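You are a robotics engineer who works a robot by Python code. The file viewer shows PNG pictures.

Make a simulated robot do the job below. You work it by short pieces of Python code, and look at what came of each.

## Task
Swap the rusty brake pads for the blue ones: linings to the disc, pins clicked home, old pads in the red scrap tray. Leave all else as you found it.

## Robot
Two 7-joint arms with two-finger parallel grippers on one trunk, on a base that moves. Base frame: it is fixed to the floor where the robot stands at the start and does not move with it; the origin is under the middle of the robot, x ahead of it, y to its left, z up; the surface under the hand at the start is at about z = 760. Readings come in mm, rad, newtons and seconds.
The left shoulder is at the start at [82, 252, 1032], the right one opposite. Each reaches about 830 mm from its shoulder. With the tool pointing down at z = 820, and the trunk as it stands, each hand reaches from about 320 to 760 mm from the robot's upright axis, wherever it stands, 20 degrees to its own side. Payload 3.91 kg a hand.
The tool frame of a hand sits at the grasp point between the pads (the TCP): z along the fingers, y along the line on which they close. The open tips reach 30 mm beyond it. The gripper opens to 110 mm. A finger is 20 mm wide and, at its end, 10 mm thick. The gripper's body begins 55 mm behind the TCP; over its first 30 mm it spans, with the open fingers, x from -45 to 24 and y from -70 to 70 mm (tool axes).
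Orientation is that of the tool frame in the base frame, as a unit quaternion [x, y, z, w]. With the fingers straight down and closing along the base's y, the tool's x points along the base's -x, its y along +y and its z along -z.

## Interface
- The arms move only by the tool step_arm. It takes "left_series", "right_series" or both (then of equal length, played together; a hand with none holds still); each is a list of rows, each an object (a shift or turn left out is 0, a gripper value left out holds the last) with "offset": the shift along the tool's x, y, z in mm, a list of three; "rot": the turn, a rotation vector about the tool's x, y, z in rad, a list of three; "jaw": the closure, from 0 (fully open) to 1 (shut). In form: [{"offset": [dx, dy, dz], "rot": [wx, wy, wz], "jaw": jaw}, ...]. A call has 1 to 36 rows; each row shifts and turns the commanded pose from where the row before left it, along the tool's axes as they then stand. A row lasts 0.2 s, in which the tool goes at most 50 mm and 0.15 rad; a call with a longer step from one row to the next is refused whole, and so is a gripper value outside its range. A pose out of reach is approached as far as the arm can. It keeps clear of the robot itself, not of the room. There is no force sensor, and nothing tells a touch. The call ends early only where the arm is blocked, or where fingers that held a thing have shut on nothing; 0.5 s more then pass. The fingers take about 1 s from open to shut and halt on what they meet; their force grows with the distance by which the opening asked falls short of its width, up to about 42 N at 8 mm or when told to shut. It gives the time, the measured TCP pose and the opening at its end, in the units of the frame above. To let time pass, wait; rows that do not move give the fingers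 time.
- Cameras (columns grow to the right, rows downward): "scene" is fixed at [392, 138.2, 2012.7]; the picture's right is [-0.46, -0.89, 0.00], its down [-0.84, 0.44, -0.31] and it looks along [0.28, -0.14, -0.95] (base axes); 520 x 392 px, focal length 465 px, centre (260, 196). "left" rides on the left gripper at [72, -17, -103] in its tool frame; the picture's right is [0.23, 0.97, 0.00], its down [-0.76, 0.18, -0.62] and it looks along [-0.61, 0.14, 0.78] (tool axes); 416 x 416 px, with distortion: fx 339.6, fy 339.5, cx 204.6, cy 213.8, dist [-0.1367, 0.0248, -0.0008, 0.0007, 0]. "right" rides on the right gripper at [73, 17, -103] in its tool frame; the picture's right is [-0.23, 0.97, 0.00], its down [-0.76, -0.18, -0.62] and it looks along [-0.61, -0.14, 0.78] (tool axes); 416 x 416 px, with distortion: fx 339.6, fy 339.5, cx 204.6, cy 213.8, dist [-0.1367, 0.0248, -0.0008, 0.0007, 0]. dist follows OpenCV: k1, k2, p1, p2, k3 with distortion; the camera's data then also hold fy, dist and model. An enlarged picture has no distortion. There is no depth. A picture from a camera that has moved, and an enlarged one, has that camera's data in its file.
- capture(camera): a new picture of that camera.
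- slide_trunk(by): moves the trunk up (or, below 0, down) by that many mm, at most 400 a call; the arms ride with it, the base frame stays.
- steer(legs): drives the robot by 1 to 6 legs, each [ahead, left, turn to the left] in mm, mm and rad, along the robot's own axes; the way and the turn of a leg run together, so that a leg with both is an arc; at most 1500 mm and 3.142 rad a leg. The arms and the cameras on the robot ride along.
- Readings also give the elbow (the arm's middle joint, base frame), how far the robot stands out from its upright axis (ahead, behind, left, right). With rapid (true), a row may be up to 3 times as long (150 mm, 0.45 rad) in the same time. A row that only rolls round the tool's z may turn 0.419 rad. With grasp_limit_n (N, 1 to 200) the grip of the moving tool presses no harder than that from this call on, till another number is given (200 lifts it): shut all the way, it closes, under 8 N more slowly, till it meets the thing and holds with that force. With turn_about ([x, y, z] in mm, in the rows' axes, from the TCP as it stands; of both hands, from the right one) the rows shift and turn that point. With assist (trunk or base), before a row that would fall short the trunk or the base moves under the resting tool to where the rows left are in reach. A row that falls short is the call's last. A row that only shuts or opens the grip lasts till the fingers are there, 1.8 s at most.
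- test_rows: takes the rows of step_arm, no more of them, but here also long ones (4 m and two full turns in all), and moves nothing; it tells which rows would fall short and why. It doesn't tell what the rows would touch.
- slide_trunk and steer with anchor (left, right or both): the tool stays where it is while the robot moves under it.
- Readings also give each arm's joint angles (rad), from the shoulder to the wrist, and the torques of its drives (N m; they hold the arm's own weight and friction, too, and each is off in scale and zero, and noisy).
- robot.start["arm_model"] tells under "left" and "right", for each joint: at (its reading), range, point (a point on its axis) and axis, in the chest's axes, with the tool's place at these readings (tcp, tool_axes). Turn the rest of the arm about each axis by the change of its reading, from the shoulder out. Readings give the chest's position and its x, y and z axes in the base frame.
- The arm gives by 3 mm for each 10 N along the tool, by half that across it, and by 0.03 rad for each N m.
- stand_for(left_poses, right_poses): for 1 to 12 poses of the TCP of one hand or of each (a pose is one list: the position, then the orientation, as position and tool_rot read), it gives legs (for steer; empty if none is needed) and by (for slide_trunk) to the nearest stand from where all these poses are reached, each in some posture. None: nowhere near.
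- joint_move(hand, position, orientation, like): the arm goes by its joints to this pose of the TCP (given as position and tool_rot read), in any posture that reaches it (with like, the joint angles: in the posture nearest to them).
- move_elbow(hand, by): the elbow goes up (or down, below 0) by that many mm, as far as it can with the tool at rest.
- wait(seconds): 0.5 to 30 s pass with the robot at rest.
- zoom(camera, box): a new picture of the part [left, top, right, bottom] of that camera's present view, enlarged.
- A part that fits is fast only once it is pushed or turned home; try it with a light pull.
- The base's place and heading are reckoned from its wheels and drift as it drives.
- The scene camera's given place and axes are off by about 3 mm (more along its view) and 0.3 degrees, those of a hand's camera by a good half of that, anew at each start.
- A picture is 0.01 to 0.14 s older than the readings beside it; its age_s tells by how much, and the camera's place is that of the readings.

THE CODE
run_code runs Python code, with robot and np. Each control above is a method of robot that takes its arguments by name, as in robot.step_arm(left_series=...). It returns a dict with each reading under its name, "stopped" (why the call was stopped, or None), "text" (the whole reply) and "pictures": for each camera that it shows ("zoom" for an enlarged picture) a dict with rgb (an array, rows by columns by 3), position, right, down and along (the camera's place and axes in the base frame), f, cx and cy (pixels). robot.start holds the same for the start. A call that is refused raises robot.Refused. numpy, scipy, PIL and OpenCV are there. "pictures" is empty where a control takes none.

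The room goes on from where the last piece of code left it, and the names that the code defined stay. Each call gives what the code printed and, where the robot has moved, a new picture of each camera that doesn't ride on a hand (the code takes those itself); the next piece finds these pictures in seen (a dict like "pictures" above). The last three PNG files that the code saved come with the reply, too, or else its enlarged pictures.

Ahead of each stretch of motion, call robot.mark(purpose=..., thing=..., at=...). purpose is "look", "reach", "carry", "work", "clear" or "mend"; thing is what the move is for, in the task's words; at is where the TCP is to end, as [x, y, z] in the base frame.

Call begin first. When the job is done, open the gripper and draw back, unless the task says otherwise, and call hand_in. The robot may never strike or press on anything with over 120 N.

Request:
begin()

```text
The code runs in /workdir/runs/start0.
clock: 0.0
left_position: [361.2, 62.5, 1169.5]
left_tool_rot: [0.0, 1.0, 0.0, 0.0]
left_opening: 109.8
left_joint angles: [2.717, 0.325, -1.169, 1.688, -0.916, 2.011, -1.517]
left_joint torques: [13.99, 1.94, 4.95, -3.05, -0.13, 0.12, -0.17]
left_elbow: [351.6, 332.6, 1210.9]
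right_position: [417.8, -431.6, 1174.7]
right_tool_rot: [0.0, 1.0, 0.001, 0.0]
right_opening: 110.0
right_joint angles: [0.44, 2.255, 0.572, 1.518, 2.269, -1.895, 0.325]
right_joint torques: [5.45, 7.68, 4.3, -2.83, 0.01, -0.04, -0.07]
right_elbow: [141.9, -500.6, 1249.2]
trunk travel left (down, up): [-293.0, 222.0]
robot x, y, heading: [-0.3, 1.4, -0.001]
stands out: [465.0, 317.0, 403.0, 576.0]
chest position: [65.5, 1.6, 1043.3]
chest axes: [[0.8291, 0.0, -0.5591], [0.0, 1.0, 0.0], [0.5591, 0.0, 0.8291]]
at 0 s; pictures: scene
```

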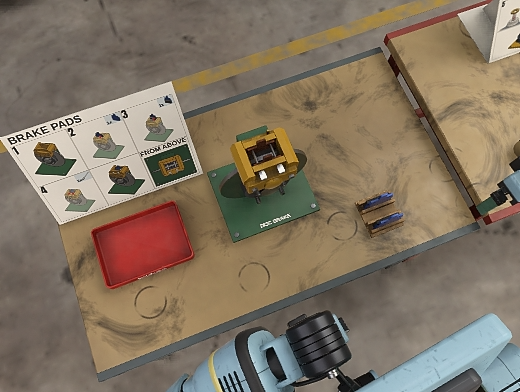

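```python
from PIL import Image
def save(p,name,scale=1):
    im=Image.fromarray(p['rgb'])
    if scale!=1: im=im.resize((int(im.width*scale),int(im.height*scale)),Image.LANCZOS)
    im.save(name)
z1=robot.zoom(camera='scene',box=[0,70,210,230]); save(z1['pictures']['zoom'],'card.png',2)
z2=robot.zoom(camera='scene',box=[215,115,315,215]); save(z2['pictures']['zoom'],'cal.png',2)
z3=robot.zoom(camera='scene',box=[345,180,415,250]); save(z3['pictures']['zoom'],'rack.png',2)
print(z1['text']); print({k:(v if k!='rgb' else v.shape) for k,v in z2['pictures']['zoom'].items()})
print(robot.start.keys()); print(robot.start['arm_model'])
```

```text
2.45 times; it has an f, cx and cy of its own
{'position': array([ 392. ,  138.2, 2012.7]), 'right': array([-0.4637, -0.886 ,  0.    ]), 'down': array([-0.8419,  0.4406, -0.3115]), 'along': array([ 0.276 , -0.1444, -0.9503]), 'f': 1821.7, 'cx': 240.4, 'cy': 317.5, 'age_s': 0.106, 'rgb': (392, 520, 3)}
dict_keys(['stopped', 'text', 'clock', 'left_position', 'left_tool_rot', 'left_opening', 'left_joint angles', 'left_joint torques', 'left_elbow', 'right_position', 'right_tool_rot', 'right_opening', 'right_joint angles', 'right_joint torques', 'right_elbow', 'trunk travel left (down, up)', 'robot x, y, heading', 'stands out', 'chest position', 'chest axes', 'pictures', 'arm_model'])
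{'left': {'at': [2.71765, 0.32533, -1.16955, 1.68738, -0.91612, 2.00992, -1.51617], 'range': [[-1.15192, 2.96706], [-0.40143, 2.56563], [-2.56563, 2.56563], [0.03491, 2.51327], [-2.86234, 2.86234], [-2.00713, 2.00713], [-3.00197, 3.00197]], 'point': [[20.0, 182.0, 0.0], [20.0, 252.0, 0.0], [58.9, 283.9, 86.2], [142.7, 332.2, 300.3], [126.1, 249.9, 359.5], [67.9, 61.1, 427.5], [98.6, 61.1, 381.9]], 'axis': [[0.0, -1.0, 0.0], [-0.9115, 0.0, 0.4113], [-0.3898, -0.3196, -0.8637], [0.8904, -0.37, -0.2649], [0.2786, 0.9036, -0.3255], [0.8276, -0.054, 0.5587], [-0.5594, 0.0006, 0.8289]], 'slides': [False, False, False, False, False, False, False], 'tcp': [174.2, 61.0, 270.0], 'tool_axes': [[-0.8289, -0.0006, -0.5594], [-0.0002, 1.0, -0.0009], [0.5594, -0.0006, -0.8289]]}, 'right': {'at': [0.44052, 2.25549, 0.57229, 1.51879, 2.26858, -1.8949, 0.32393], 'range': [[-1.15192, 2.96706], [-0.40143, 2.56563], [-2.56563, 2.56563], [0.03491, 2.51327], [-2.86234, 2.86234], [-2.00713, 2.00713], [-3.00197, 3.00197]], 'point': [[20.0, -182.0, 0.0], [20.0, -252.0, 0.0], [-6.9, -329.3, 57.1], [-52.3, -499.5, 212.5], [-5.6, -493.6, 303.9], [112.8, -430.6, 464.0], [143.6, -430.6, 418.4]], 'axis': [[0.0, -1.0, 0.0], [-0.9045, 0.0, -0.4264], [-0.2697, -0.7746, 0.5721], [-0.7675, 0.5317, 0.3581], [0.5667, 0.3017, 0.7667], [0.2636, -0.948, 0.1782], [0.5595, -0.0002, -0.8288]], 'slides': [False, False, False, False, False, False, False], 'tcp': [219.1, -430.6, 306.5], 'tool_axes': [[-0.8288, 0.0, -0.5595], [0.0001, 1.0, -0.0002], [0.5595, -0.0002, -0.8288]]}}
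at 0 s; pictures: card.png, cal.png, rack.png
```

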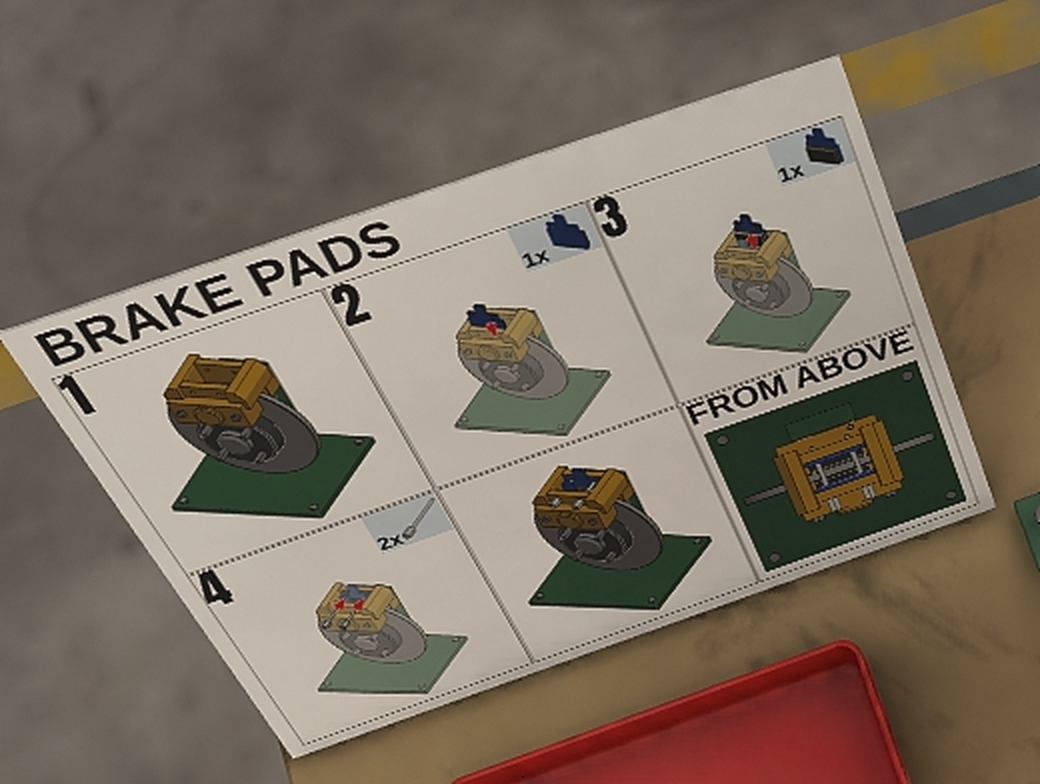

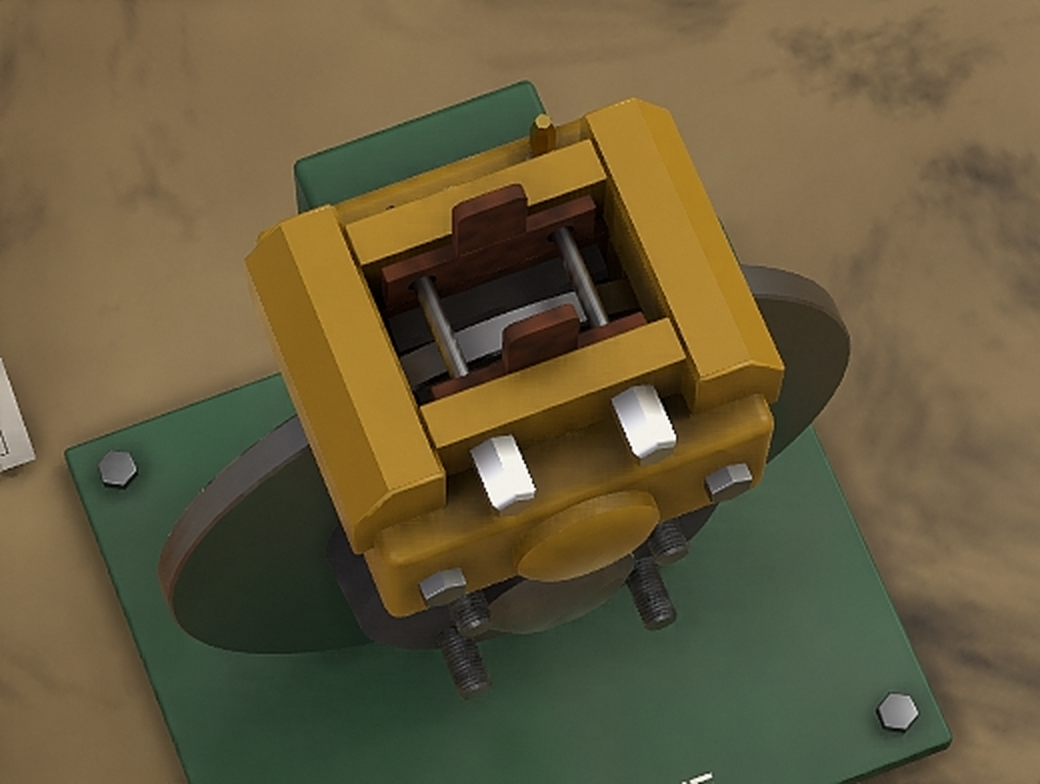

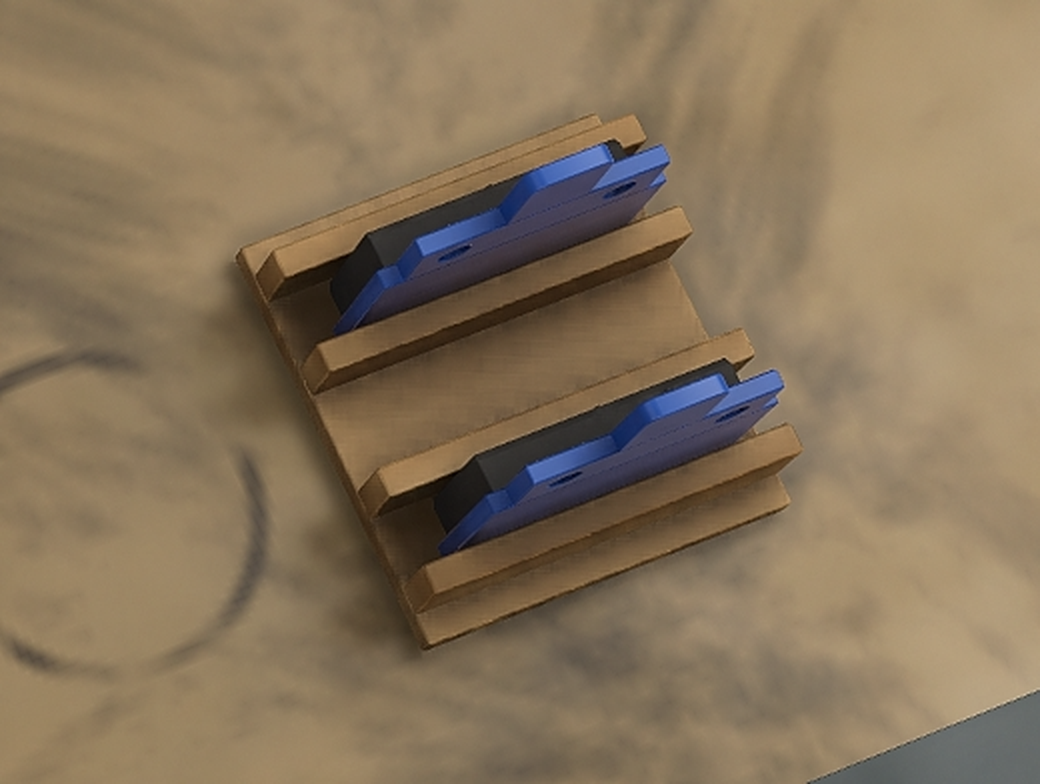

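```python
z=robot.zoom(camera='scene',box=[135,135,205,190]); save(z['pictures']['zoom'],'a.png',2)
z=robot.zoom(camera='scene',box=[50,160,140,222]); save(z['pictures']['zoom'],'b.png',2)
l=robot.capture(camera='left')['pictures']['left']; r=robot.capture(camera='right')['pictures']['right']
Image.fromarray(np.hstack([l['rgb'],r['rgb']])).resize((1664,832),Image.LANCZOS).save('c.png')
print({k:v for k,v in l.items() if k!='rgb'});print({k:v for k,v in r.items() if k!='rgb'})
L0,R0=l,r
```

```text
{'position': array([ 287.7,   44.2, 1272.4]), 'right': array([-2.276e-01,  9.737e-01, -6.000e-04]), 'down': array([0.7608, 0.1783, 0.6242]), 'along': array([ 0.6078,  0.1417, -0.7813]), 'f': 339.6, 'cx': 204.6, 'cy': 213.8, 'fy': 339.5, 'dist': array([-0.1367,  0.0248, -0.0008,  0.0007,  0.    ]), 'model': 'radial', 'age_s': 0.028}
{'position': array([ 346.3, -412.9, 1279.5]), 'right': array([ 2.275e-01,  9.737e-01, -7.000e-04]), 'down': array([ 0.7611, -0.1774,  0.6239]), 'along': array([ 0.6074, -0.1425, -0.7816]), 'f': 339.6, 'cx': 204.6, 'cy': 213.8, 'fy': 339.5, 'dist': array([-0.1367,  0.0248, -0.0008,  0.0007,  0.    ]), 'model': 'radial', 'age_s': 0.023}
at 0 s; pictures: a.png, b.png, c.png
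```

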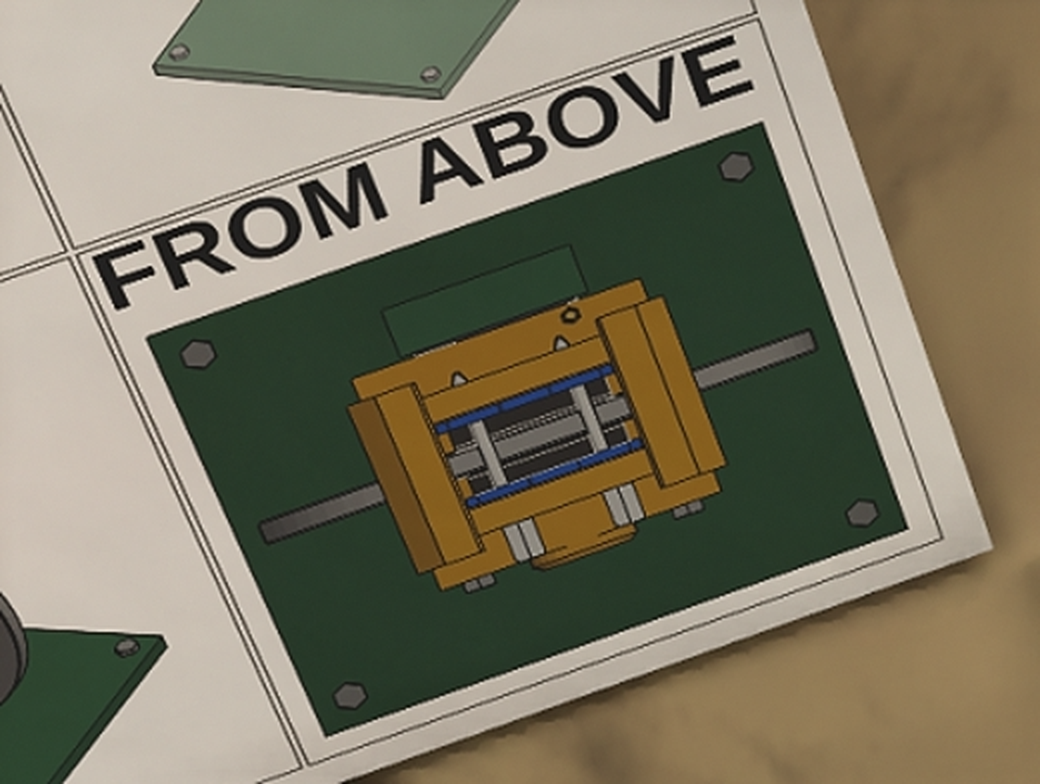

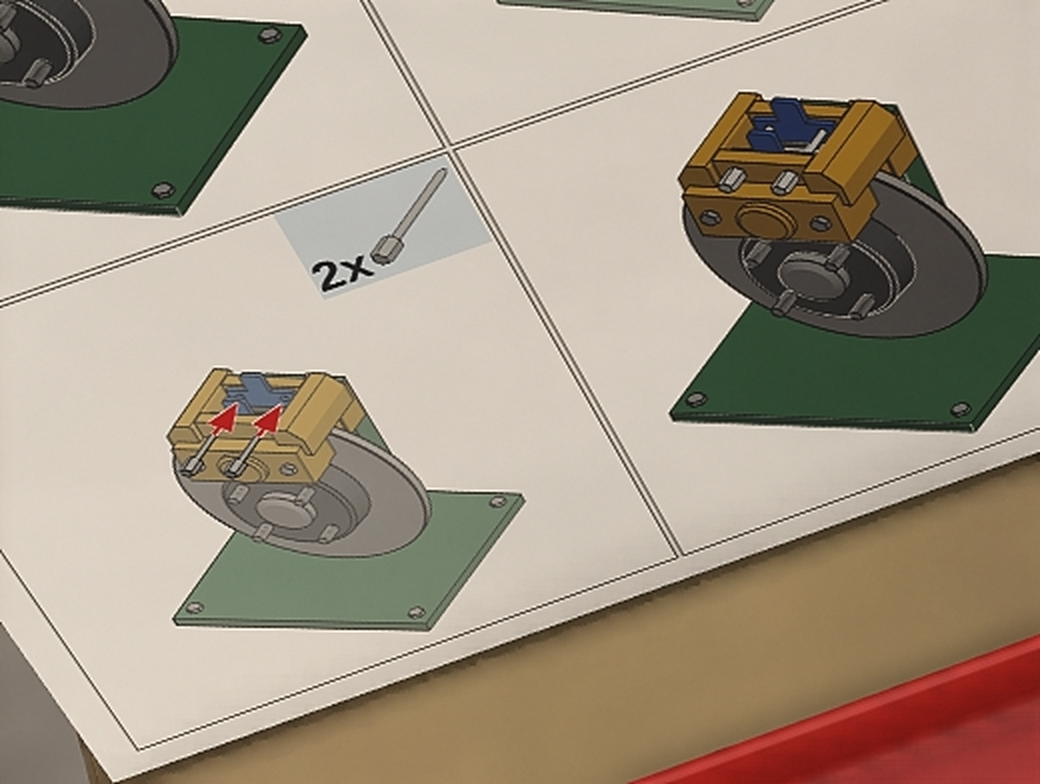

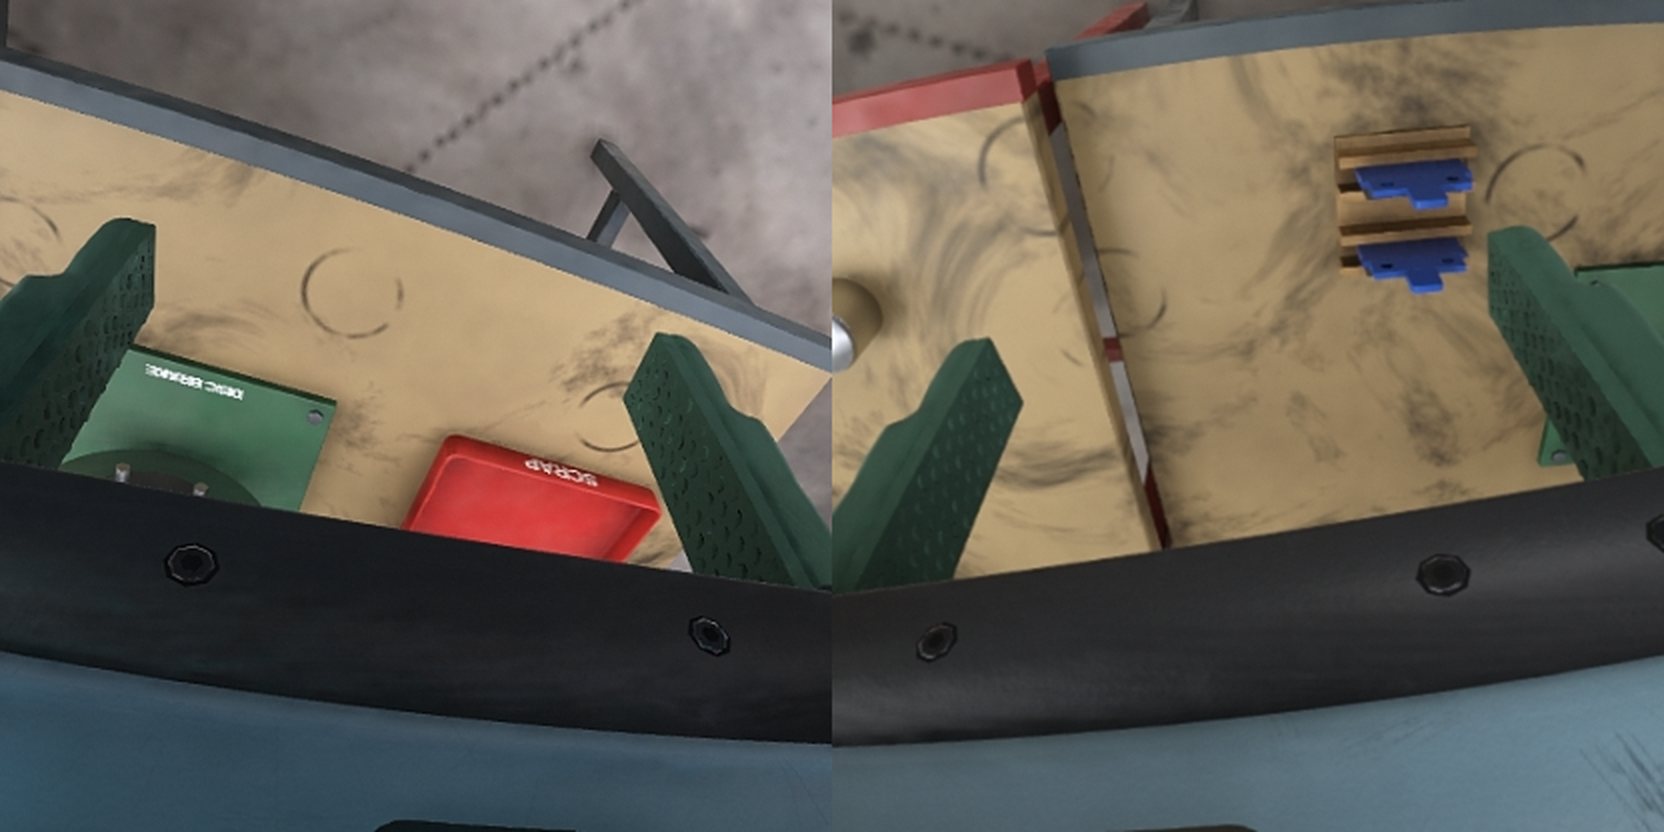

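```python
import cv2
from scipy.spatial.transform import Rotation as Rot
from PIL import ImageDraw
np.set_printoptions(precision=2,suppress=True,linewidth=160)
def camR(p):
    M=np.array([p['right'],p['down'],p['along']],float).T
    U,S,Vt=np.linalg.svd(M); return U@Vt
def ray(p,u,v):
    fy=p.get('fy',p['f'])
    if 'dist' in p and p['dist'] is not None:
        K=np.array([[p['f'],0,p['cx']],[0,fy,p['cy']],[0,0,1.]])
        x,y=cv2.undistortPoints(np.array([[[u,v]]],float),K,np.array(p['dist'],float))[0,0]
    else: x,y=(u-p['cx'])/p['f'],(v-p['cy'])/fy
    d=camR(p)@np.array([x,y,1.]); return np.array(p['position'],float),d/np.linalg.norm(d)
def onz(p,u,v,z):
    o,d=ray(p,u,v); return o+d*(z-o[2])/d[2]
def onplane(p,u,v,P,n):
    o,d=ray(p,u,v); return o+d*np.dot(np.array(P)-o,n)/np.dot(d,n)
def proj(p,X):
    X=np.atleast_2d(np.array(X,float)); c=(X-p['position'])@camR(p)
    x,y=c[:,0]/c[:,2],c[:,1]/c[:,2]
    if 'dist' in p and p['dist'] is not None:
        k1,k2,p1,p2,k3=p['dist']; r2=x*x+y*y; s=1+k1*r2+k2*r2**2+k3*r2**3
        x,y=x*s+2*p1*x*y+p2*(r2+2*x*x), y*s+p1*(r2+2*y*y)+2*p2*x*y
    return np.stack([p['cx']+p['f']*x,p['cy']+p.get('fy',p['f'])*y],1).squeeze()
def tri(*obs):
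    A=np.zeros((3,3));b=np.zeros(3);rs=[ray(*o) for o in obs]
    for o,d in rs:
        M=np.eye(3)-np.outer(d,d);A+=M;b+=M@o
    X=np.linalg.solve(A,b)
    return X,[round(float(np.linalg.norm(np.cross(X-o,d))),2) for o,d in rs]
def Z(cam,box,name=None,scale=2):
    p=robot.zoom(camera=cam,box=[int(b) for b in box])['pictures']['zoom']
    if name: save(p,name,scale)
    return p
def px(u,v,s=2): return ((u+.5)/s-.5,(v+.5)/s-.5)
S0=robot.start['pictures']['scene']
Sc=z2['pictures']['zoom']; Sr=z3['pictures']['zoom']
Sp=Z('scene',[195,150,335,255],'a.png')
Lp=Z('left',[30,150,190,270],'b.png')
Rr=Z('right',[235,50,335,150],'c.png')
print(Lp['rgb'].shape,Rr['rgb'].shape)
```

```text
(416, 416, 3) (416, 416, 3)
at 0 s; pictures: a.png, b.png, c.png
```

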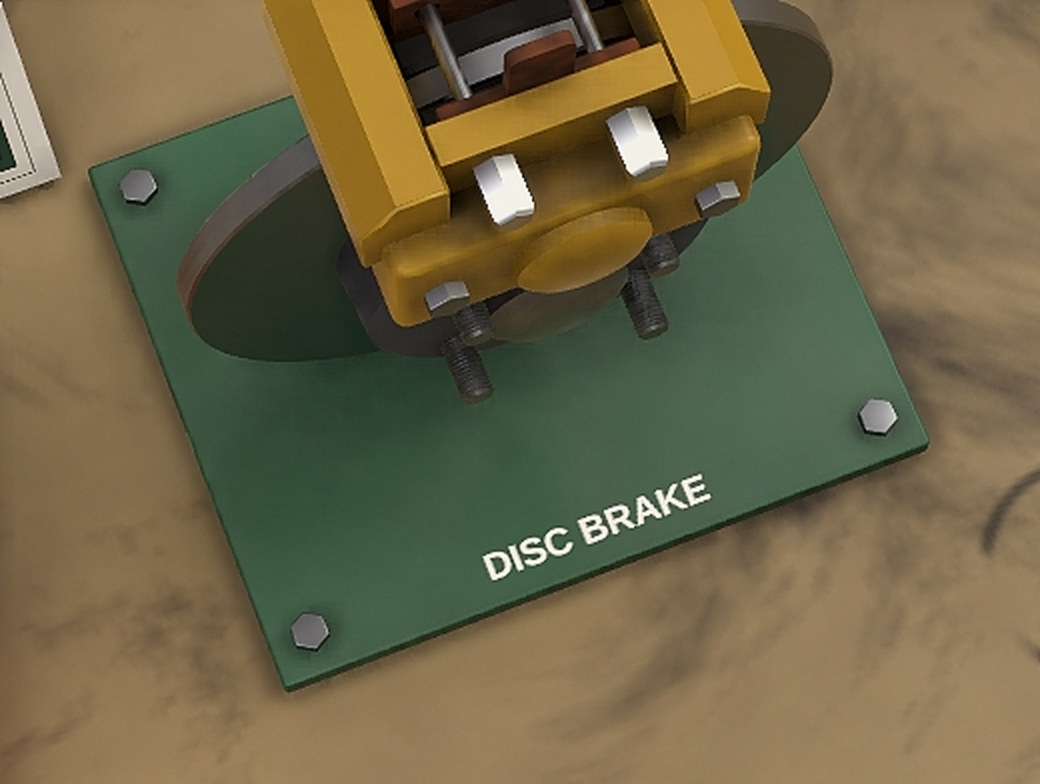

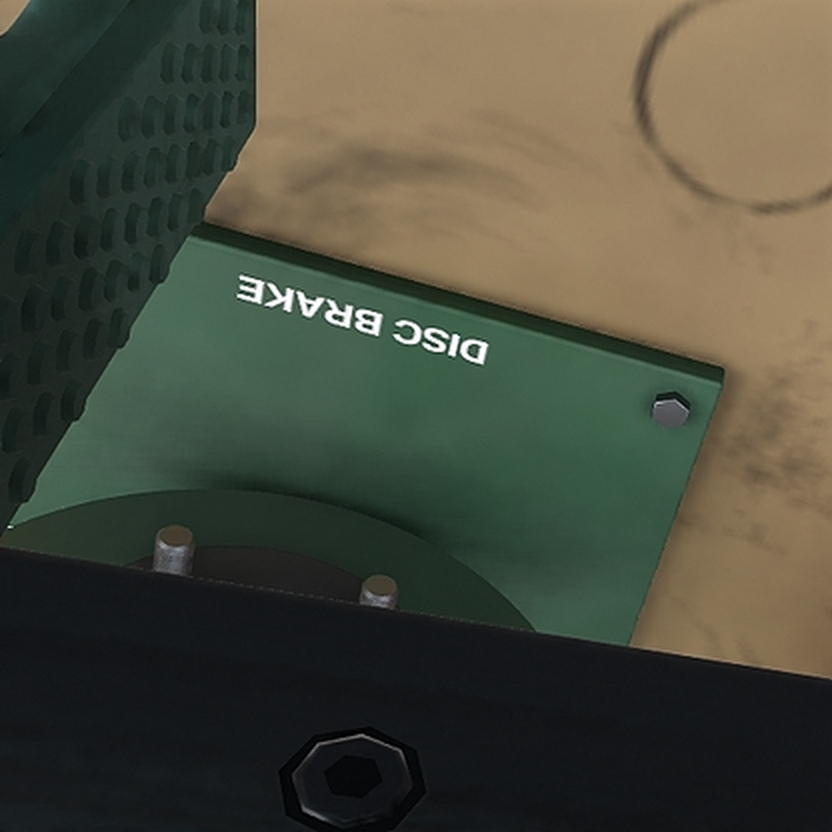

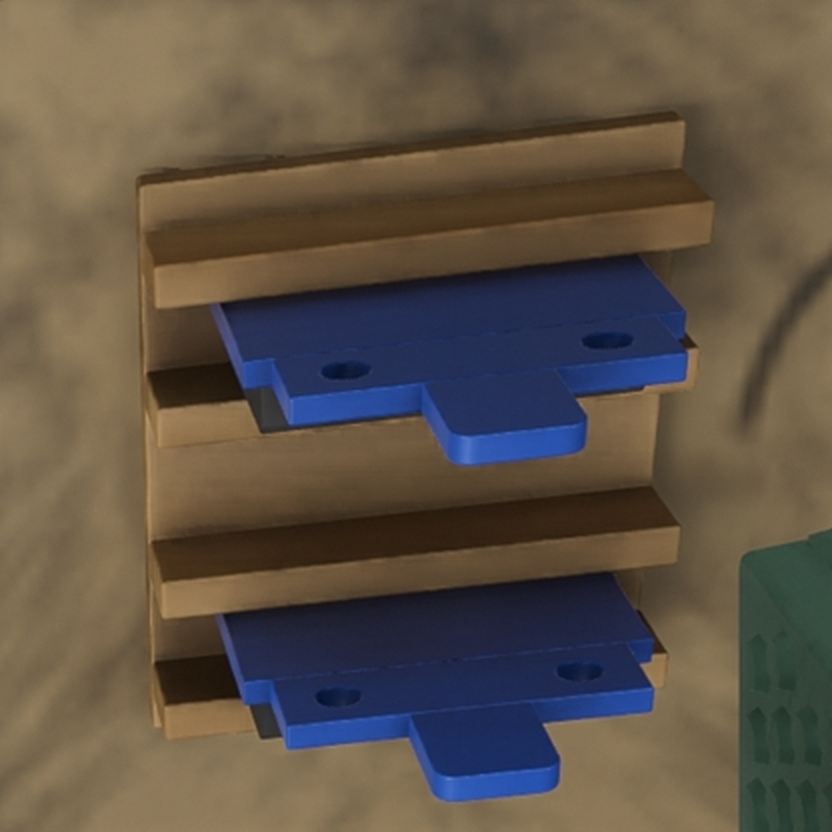

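```python
def T(*a):
    return tri(*[(p,*px(u,v)) for p,u,v in a])
print('bolt',T((Sp,310,631),(Lp,670,413)))
print('corner',T((Sp,286,687),(Lp,722,384)))
print('stud L',T((Sp,477,396),(Lp,379,585)))
print('stud R',T((Sp,654,331),(Lp,175,537)))
for n,a,b in [('near holeL',(565,478),(607,341)),('near holeR',(733,414),(346,371)),('far holeL',(454,253),(579,672)),('far holeR',(620,189),(338,697)),
 ('near shoulder L front',(535,486),(688,353)),('near shoulder R front',(783,389),(290,398)),('near shoulder L back',(526,467),(687,380)),('near shoulder R back',(776,369),(291,425)),
 ('far shoulder L front',(421,259),(653,685)),('far shoulder R front',(669,163),(286,725)),
 ('rack base FL',(424,647),(684,121)),('rack base FR',(790,502),(137,185)),
 ('rail FL',(436,596),(713,200)),('rail FR',(802,452),(155,265))]:
    print(n,T((Sr,*a),(Rr,*b)))
for n,uv in [('FL',(310,631)),('FR',(877,416)),('BL',(138,185))]:
    print(n,onz(Sp,*px(*uv),772))
for n,uv in [('FL',(286,687)),('FR',(929,441)),('BL',(88,168))]:
    print(n,onz(Sp,*px(*uv),768))
for uv in [(92,231),(173,201),(194,256),(108,289)]: print('tray',onz(S0,*uv,790))
for uv in [(99,381),(480,229),(383,47),(60,223),(203,172)]: print('table',onz(S0,*uv,760))
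```

```text
bolt (array([683.91,  52.09, 773.83]), [5.74, 5.74])
corner (array([670.94,  69.05, 767.14]), [5.7, 5.7])
stud L (array([710.36, -32.43, 861.11]), [6.33, 6.33])
stud R (array([701.1 , -97.65, 864.25]), [6.05, 6.05])
near holeL (array([ 523.39, -303.49,  813.78]), [2.81, 2.81])
near holeR (array([ 518.46, -348.28,  812.57]), [3.06, 3.06])
far holeL (array([ 583.85, -310.35,  815.02]), [3.79, 3.79])
far holeR (array([ 579.08, -355.15,  814.08]), [3.81, 3.81])
near shoulder L front (array([ 524.16, -292.38,  824.53]), [3.13, 3.13])
near shoulder R front (array([ 517.6 , -359.19,  820.62]), [3.41, 3.41])
near shoulder L back (array([ 528.85, -292.77,  824.94]), [2.95, 2.95])
near shoulder R back (array([ 522.15, -359.76,  821.93]), [3.14, 3.14])
far shoulder L front (array([ 584.76, -299.06,  824.36]), [3.78, 3.78])
far shoulder R front (array([ 578.12, -366.07,  822.33]), [4.1, 4.1])
rack base FL (array([ 509.92, -272.85,  748.6 ]), [2.75, 2.75])
rack base FR (array([ 499.15, -375.57,  744.42]), [2.58, 2.58])
rail FL (array([ 517.23, -274.27,  773.42]), [2.87, 2.87])
rail FR (array([ 506.82, -375.72,  768.61]), [2.98, 2.98])
FL [683.51  57.68 772.  ]
FR [ 658.66 -168.25  772.  ]
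BL [870.87  37.27 772.  ]
FL [669.71  74.72 768.  ]
FR [ 641.91 -181.7   768.  ]
BL [887.68  50.99 768.  ]
tray [869.44 400.74 790.  ]
tray [845.57 171.79 790.  ]
tray [679.81 185.49 790.  ]
tray [704.94 420.23 790.  ]
table [510.32 532.3  760.  ]
table [ 387.73 -547.92  760.  ]
table [1015.43 -628.13  760.  ]
table [943.92 477.79 760.  ]
table [896.68  59.75 760.  ]
at 0 s; pictures: none, as the robot has not moved
```

```python
Sh=Z('scene',[240,150,300,195],'a.png')
Sh2=Z('scene',[236,122,296,167],'b.png')
Zc=Z('scene',[75,90,185,170],'c.png')
print(Sh['f'],Sh2['f'])
```

```text
4027.6 4027.6
at 0 s; pictures: a.png, b.png, c.png
```

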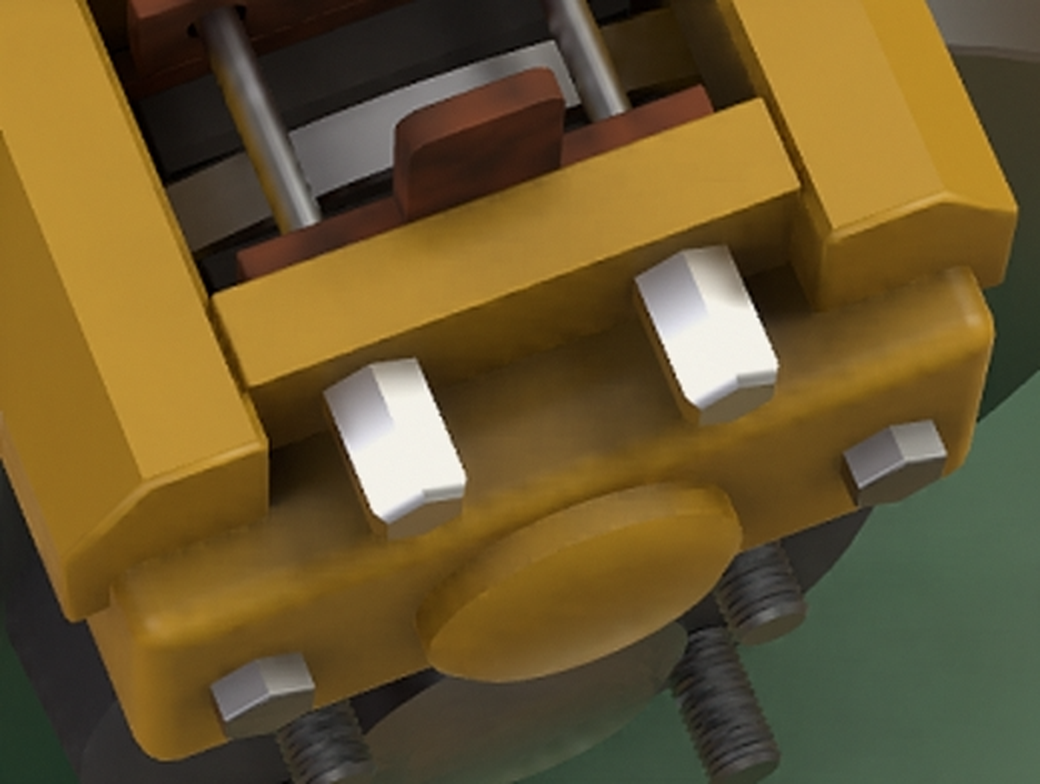

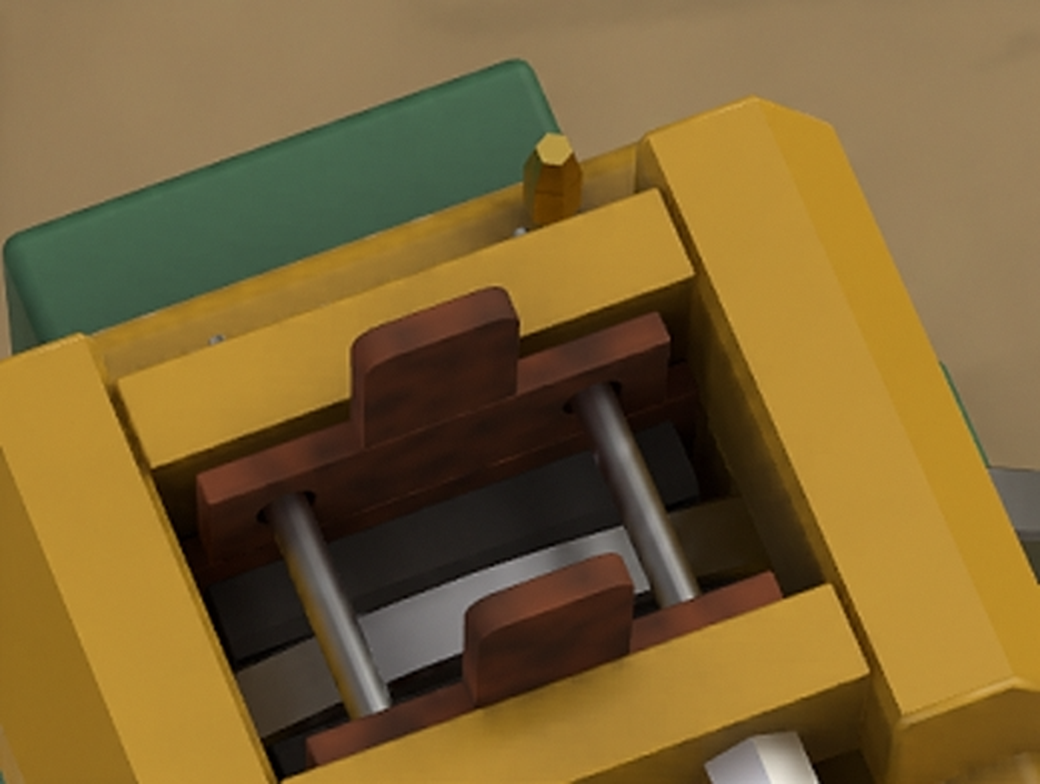

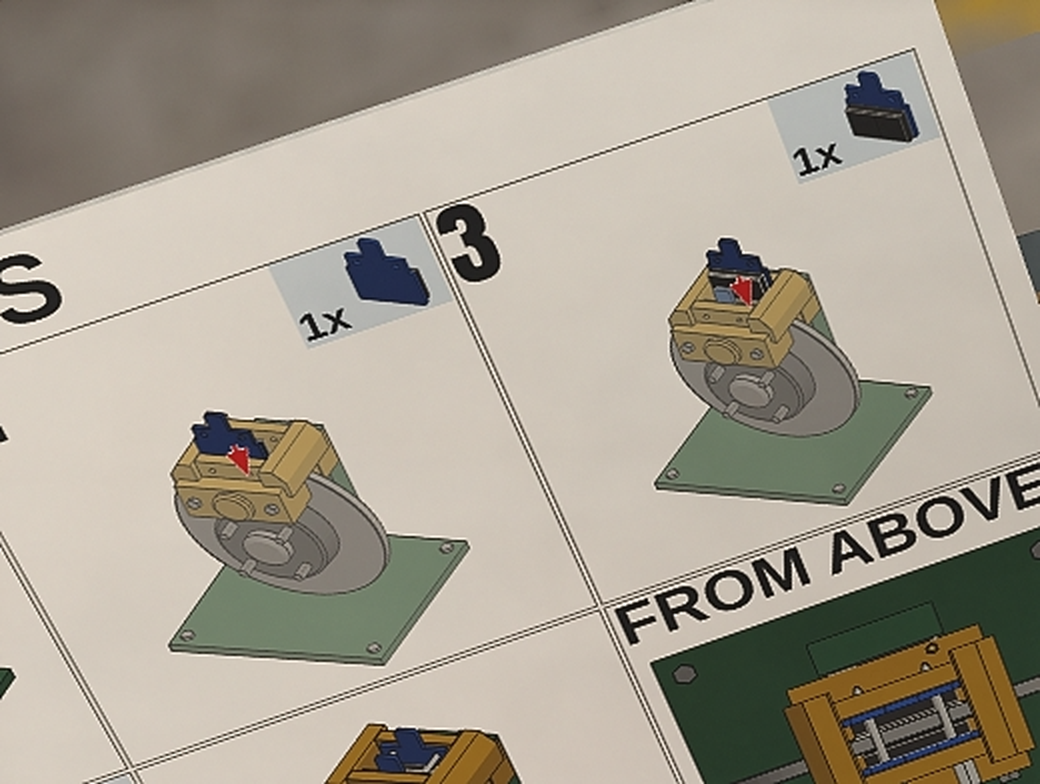

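```python
for z in (970,980,990,1000,1010):
    a=onz(Sh,*px(424,488),z);b=onz(Sh,*px(735,376),z);print(z,a,b,np.linalg.norm(a-b),np.degrees(np.arctan2(a[0]-b[0],a[1]-b[1])))
th=np.radians(-6.25); A=np.array([np.cos(th),np.sin(th),0]); B=np.array([-np.sin(th),np.cos(th),0]); UP=np.array([0,0,1.])
zt=995
O=(onz(Sh,*px(249,389),zt)+onz(Sh,*px(799,189),zt))/2
def loc(X): return np.array([(X-O)@A,(X-O)@B,(X-O)[2]])
print('O',O)
for n,p,uv in [('fw FL',Sh,(249,389)),('fw FR',Sh,(799,189)),('fw BL',Sh,(213,295)),('fw BR',Sh,(762,98)),('bw FL',Sh2,(152,467)),('bw FR',Sh2,(694,273)),('bw BL',Sh2,(118,379)),('bw BR',Sh2,(658,187))]:
    print(n,loc(onz(p,*px(*uv),zt)))
for n,p,uv,b in [('ridge L back',Sh,(372,362),22.5),('ridge L front',Sh,(424,488),22.5),('ridge R back',Sh,(681,250),-22.5),('ridge R front',Sh,(735,376),-22.5),('tipL',Sh2,(216,338),22.5),('tipR',Sh2,(520,230),-22.5)]:
    print(n,loc(onz(p,*px(*uv),zt-2)),loc(onplane(p,*px(*uv),O+b*B,B)))
for n,p,uv in [('side R FL',Sh,(830,234)),('side L FR',Sh,(266,436)),('side R BL',Sh2,(648,134)),('side L BR',Sh2,(80,335))]:
    print(n,loc(onz(p,*px(*uv),zt+5)))
for n,p,uv in [('near tab top',Sh2,(548,583)),('far tab top',Sh2,(434,316))]:
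    print(n,loc(onplane(p,*px(*uv),O,B)))
```

```text
970 [730.05 -50.67 970.  ] [724.69 -96.58 970.  ] 46.22114401429966 6.647662523394014
980 [726.8  -48.86 980.  ] [721.5  -94.33 980.  ] 45.77786076874198 6.647662523394105
990 [723.56 -47.05 990.  ] [718.31 -92.08 990.  ] 45.33457752318431 6.647662523394051
1000 [ 720.32  -45.23 1000.  ] [ 715.12  -89.82 1000.  ] 44.89129427762661 6.6476625233940005
1010 [ 717.08  -43.42 1010.  ] [ 711.93  -87.57 1010.  ] 44.44801103206893 6.647662523394095
O [741.1  -71.77 995.  ]
fw FL [ 0.06 40.18  0.  ]
fw FR [ -0.06 -40.18   0.  ]
fw BL [14.57 39.8   0.  ]
fw BR [ 14.22 -40.58   0.  ]
bw FL [64.3  39.86 -0.  ]
bw FR [ 64.28 -40.52   0.  ]
bw BL [78.37 39.54  0.  ]
bw BR [ 78.29 -40.78   0.  ]
ridge L back [-1.64 22.98 -2.  ] [-0.45 22.5  -5.29]
ridge L front [-21.15  23.1   -2.  ] [-19.74  22.5   -6.13]
ridge R back [ -1.77 -22.21  -2.  ] [ -1.21 -22.5   -3.54]
ridge R front [-21.47 -22.1   -2.  ] [-20.75 -22.5   -4.1 ]
tipL [80.11 24.44 -2.  ] [ 86.07  22.5  -15.52]
tipR [ 80.06 -20.84  -2.  ] [ 83.95 -22.5  -10.82]
side R FL [ -9.49 -40.55   5.  ]
side L FR [-8.89 41.14  5.  ]
side R BL [ 84.11 -41.47   5.  ]
side L BR [84.26 42.71  5.  ]
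near tab top [18.21 -0.   26.  ]
far tab top [59.85 -0.   26.5 ]
at 0 s; pictures: none, as the robot has not moved
```

```python
def Rpin(t,A_=None):
    a=A if A_ is None else A_; b=np.cross(UP,a)
    z=np.sin(t)*a-np.cos(t)*UP; return np.array([np.cross(b,z),b,z]).T
def Rpad(s,A_=None):
    a=A if A_ is None else A_
    y=s*a; z=-UP; return np.array([np.cross(y,z),y,z]).T
def W(a,b,c): return O+a*A+b*B+c*UP
def pose(p,R): return [float(x) for x in p]+[float(x) for x in Rot.from_matrix(R).as_quat()]
t=np.radians(22)
rp=[pose(W(-30,22,10),Rpin(t)),pose(W(-30,-22,10),Rpin(t)),pose(W(-140,22,10),Rpin(t)),pose(W(-140,-22,10),Rpin(t)),pose([520,-100,780],Rpin(t))]
lp=[pose(W(60,0,125),Rpad(1)),pose(W(60,0,125),Rpad(-1)),pose(W(18,0,35),Rpad(1)),pose([523,-326,855],Rpad(1)),pose([584,-333,855],Rpad(1)),pose([584,-333,855],Rpad(-1)),pose([584,-333,1000],Rpad(1)),pose([775,295,860],Rpad(1))]
print(robot.stand_for(left_poses=lp,right_poses=rp))
print(robot.stand_for(right_poses=rp))
print(robot.stand_for(left_poses=lp[:3]+lp[-1:],right_poses=rp+lp[:7]))
AM=robot.start['arm_model']
def FK(h,q,full=False):
    m=AM[h]; Rm=np.eye(3); tt=np.zeros(3); pts=[];axs=[]
    for i in range(7):
        p=np.array(m['point'][i]);a=np.array(m['axis'][i]);a=a/np.linalg.norm(a)
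        pts.append(Rm@p+tt);axs.append(Rm@a)
        Ri=Rot.from_rotvec(a*(q[i]-m['at'][i])).as_matrix()
        tt=tt+Rm@(p-Ri@p); Rm=Rm@Ri
    P=Rm@np.array(m['tcp'])+tt; R=Rm@np.array(m['tool_axes']).T
    return (P,R,np.array(pts),np.array(axs)) if full else (P,R)
st=robot.start
C=np.array(st['chest axes']).T; Cp=np.array(st['chest position'])
for h in ('left','right'):
    P,R,pts,axs=FK(h,st[h+'_joint angles'],True); print(C@P+Cp,'\n',C@R,'\n',pts@C.T+Cp)
    P,R,pts,axs=FK(h,np.zeros(7),True);print(P,pts,axs,R)
```

```text
{'stopped': None, 'text': 'legs: None\nby: None', 'legs': None, 'by': None, 'pictures': {}}
{'stopped': None, 'text': 'legs: [[75.0, 75.0, 0.0]]\nby: 0.0', 'legs': [[75.0, 75.0, 0.0]], 'by': 0.0, 'pictures': {}}
{'stopped': None, 'text': 'legs: [[375.0, 150.0, 0.0], [0.0, 0.0, -0.524]]\nby: 200.0', 'legs': [[375.0, 150.0, 0.0], [0.0, 0.0, -0.524]], 'by': 200.0, 'pictures': {}}
[ 360.73   62.7  1169.58] 
 [[-1.  0.  0.]
 [ 0.  1.  0.]
 [-0.  0. -1.]] 
 [[  82.08  183.6  1032.12]
 [  82.08  253.6  1032.12]
 [ 162.57  285.47 1081.79]
 [ 351.84  333.7  1212.35]
 [ 371.11  251.37 1270.7 ]
 [ 360.71   62.58 1359.6 ]
 [ 360.65   62.64 1304.63]]
[  20.08  252.04 -830.03] [[  20.    182.      0.  ]
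 [  20.    252.      0.  ]
 [  20.    252.    -99.81]
 [  49.99  251.97 -332.82]
 [  20.    251.98 -431.07]
 [  20.    251.97 -640.02]
 [  20.02  252.04 -694.99]] [[ 0. -1.  0.]
 [ 1.  0.  0.]
 [ 0.  0.  1.]
 [-0. -1.  0.]
 [ 0.  0.  1.]
 [-0. -1. -0.]
 [ 0. -0.  1.]] [[-1. -0. -0.]
 [ 0.  1.  0.]
 [ 0.  0. -1.]]
[ 418.61 -429.22 1174.73] 
 [[-1.  0. -0.]
 [ 0.  1.  0.]
 [ 0.  0. -1.]] 
 [[  82.08 -180.4  1032.12]
 [  82.08 -250.4  1032.12]
 [  91.73 -327.73 1094.46]
 [ 141.04 -498.01 1248.57]
 [ 230.89 -492.23 1298.21]
 [ 418.64 -429.44 1364.74]
 [ 418.65 -429.37 1309.72]]
[  19.83 -252.05 -829.96] [[  20.   -182.      0.  ]
 [  20.   -252.      0.  ]
 [  20.02 -252.01  -99.8 ]
 [  49.99 -252.01 -332.78]
 [  19.94 -252.04 -431.1 ]
 [  19.86 -252.07 -639.95]
 [  19.88 -252.07 -694.98]] [[ 0. -1.  0.]
 [-1.  0. -0.]
 [ 0. -0. -1.]
 [ 0. -1.  0.]
 [-0. -0. -1.]
 [-0. -1.  0.]
 [-0. -0. -1.]] [[-1. -0. -0.]
 [-0.  1. -0.]
 [ 0. -0. -1.]]
at 0 s; pictures: scene
```

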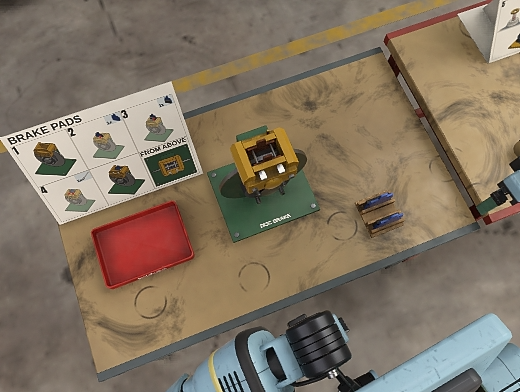

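```python
last=dict(robot.start)
def cur(h):
    return np.array(last[h+'_position'],float),Rot.from_quat(last[h+'_tool_rot']).as_matrix()
def rows_between(P0,R0,way):
    rows=[]
    for w in way:
        P,R=np.array(w[0],float),w[1]
        r={'offset':[float(x) for x in R0.T@(P-P0)],'rot':[float(x) for x in Rot.from_matrix(R0.T@R).as_rotvec()]}
        if len(w)>2 and w[2] is not None: r['jaw']=float(w[2])
        rows.append(r);P0,R0=P,R
    return rows
P,R=cur('right')
for zz in (760,640):
    way=[([400,-30,zz],R)]+[([x,-30,zz],R) for x in range(380,40,-20)]
    print(robot.test_rows(right_series=rows_between(P,R,way))['text'])
for i,p in enumerate(lp): print(i,robot.stand_for(left_poses=[p])['text'].replace('\n',' '))
for idx in ([0,1,2,7],[0,2,3,4,6,7],[1,3,4,6,7],[0,5,7],[3,4,7]):
    print(idx,robot.stand_for(left_poses=[lp[i] for i in idx],right_poses=rp)['text'].replace('\n',' '))
```

```text
right hand would fall short: row 1, 2, 3, 4, 5, 6, 7, 8, 9, 10, 11, 12, 13, 14, 15, 16, 17, 18 (row 1: joint 2 at its end (1 is at the shoulder); short by 104.0 mm and 0.0 rad; no clear posture reaches the last pose from here; it does with the base -71.0 mm ahead and 71.0 to the left and the trunk moved by 150.0; with assist the robot looks for a place from which the rows are in reach)
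right hand would fall short: row 1, 2, 3, 4, 5, 6, 7, 8, 9, 10, 11, 12, 13, 14, 15, 16, 17, 18 (row 1: joint 1, 2 at its end (1 is at the shoulder); short by 125.0 mm and 0.0 rad; the last pose is in reach with the trunk moved by 150.0 mm; with assist the robot looks for a place from which the rows are in reach)
0 legs: [[300.0, -225.0, 0.0]] by: 0.0
1 legs: [[300.0, -225.0, 0.0]] by: 0.0
2 legs: [[300.0, -75.0, 0.0]] by: 0.0
3 legs: [[75.0, -225.0, 0.0]] by: 0.0
4 legs: [[150.0, -225.0, 0.0]] by: 0.0
5 legs: [[150.0, -225.0, 0.0]] by: 0.0
6 legs: [[225.0, -225.0, 0.0]] by: 0.0
7 legs: [[225.0, 0.0, 0.0]] by: 0.0
[0, 1, 2, 7] legs: [[300.0, -75.0, 0.0], [0.0, 0.0, -0.262]] by: 200.0
[0, 2, 3, 4, 6, 7] legs: [[225.0, -75.0, 0.0], [0.0, 0.0, -0.262]] by: 100.0
[1, 3, 4, 6, 7] legs: [[225.0, -75.0, 0.0], [0.0, 0.0, -0.262]] by: 100.0
[0, 5, 7] legs: None by: None
[3, 4, 7] legs: [[225.0, -150.0, 0.0]] by: 100.0
at 0 s; pictures: scene
```

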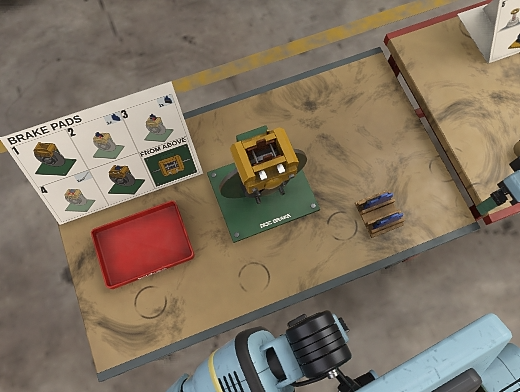

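```python
def upd(r):
    for k,v in r.items():
        if k not in('pictures','text'): last[k]=v
    if r.get('stopped'): print('STOPPED',r['stopped'])
    return r
# reference pictures of everything as found
ref={'L':[Z('left',b) for b in ([0,0,208,208],[208,60,416,268],[60,100,240,280])],'R':[Z('right',b) for b in ([0,0,208,208],[208,0,416,208],[208,100,416,308])]}
robot.mark(purpose='reach',thing='pins',at=[517,-600,1275])
r=upd(robot.slide_trunk(by=100)); print(r['text'])
P,R=cur('right')
Rs=np.array([[0,0,1.],[1,0,0],[0,1,0]]).T
Rs=np.array([[1,0,0],[0,0,-1],[0,1,0.]]).T
for zz in (740,):
  for x in (260,220,180,140,100,60):
    print(x,zz,robot.test_rows(right_series=rows_between(P,R,[([x,0,zz],Rs)]))['text'])
```

```text
clock: 1.8
left_position: [362.1, 60.3, 1269.5]
left_tool_rot: [0.0, 1.0, 0.001, -0.001]
left_opening: 109.8
left_joint angles: [2.62, 0.323, -1.211, 1.63, -0.934, 2.011, -1.585]
left_joint torques: [14.85, 1.4, 5.52, -2.9, -0.05, 0.2, -0.12]
left_elbow: [336.9, 328.4, 1310.7]
right_position: [418.4, -431.1, 1273.2]
right_tool_rot: [0.0, 1.0, 0.002, -0.001]
right_opening: 110.0
right_joint angles: [0.279, 2.299, 0.569, 1.45, 2.281, -1.878, 0.284]
right_joint torques: [6.95, 7.5, 5.05, -3.05, 0.05, -0.13, -0.12]
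right_elbow: [136.7, -490.3, 1350.1]
trunk travel left (down, up): [-393.0, 122.0]
robot x, y, heading: [-0.2, 1.4, -0.001]
stands out: [465.0, 294.0, 402.0, 567.0]
chest position: [48.1, -1.3, 1137.4]
chest axes: [[0.8869, 0.0001, -0.4619], [0.0, 1.0, 0.0001], [0.4619, -0.0001, 0.8869]]
260 740 right hand would fall short: row 1 (row 1: joint 1, 5 at its end (1 is at the shoulder); short by 218.0 mm and 0.96 rad; another posture of the arm reaches the last pose; with assist the robot looks for a place from which the rows are in reach)
220 740 right hand would fall short: row 1 (row 1: joint 1, 5 at its end (1 is at the shoulder); short by 213.0 mm and 0.925 rad; another posture of the arm reaches the last pose; with assist the robot looks for a place from which the rows are in reach)
180 740 right hand would fall short: row 1 (row 1: joint 1, 5 at its end (1 is at the shoulder); short by 208.0 mm and 0.908 rad; another posture of the arm reaches the last pose; with assist the robot looks for a place from which the rows are in reach)
140 740 right hand would fall short: row 1 (row 1: joint 1, 5 at its end (1 is at the shoulder); short by 207.0 mm and 0.89 rad; another posture of the arm reaches the last pose; with assist the robot looks for a place from which the rows are in reach)
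100 740 right hand would fall short: row 1 (row 1: joint 1, 5 at its end (1 is at the shoulder); short by 207.0 mm and 0.873 rad; another posture of the arm reaches the last pose; with assist the robot looks for a place from which the rows are in reach)
60 740 right hand would fall short: row 1 (row 1: joint 1, 5 at its end (1 is at the shoulder); short by 209.0 mm and 0.855 rad; another posture of the arm reaches the last pose; with assist the robot looks for a place from which the rows are in reach)
at 2 s; pictures: scene, 038_zoom.png, 039_zoom.png, 040_zoom.png
```

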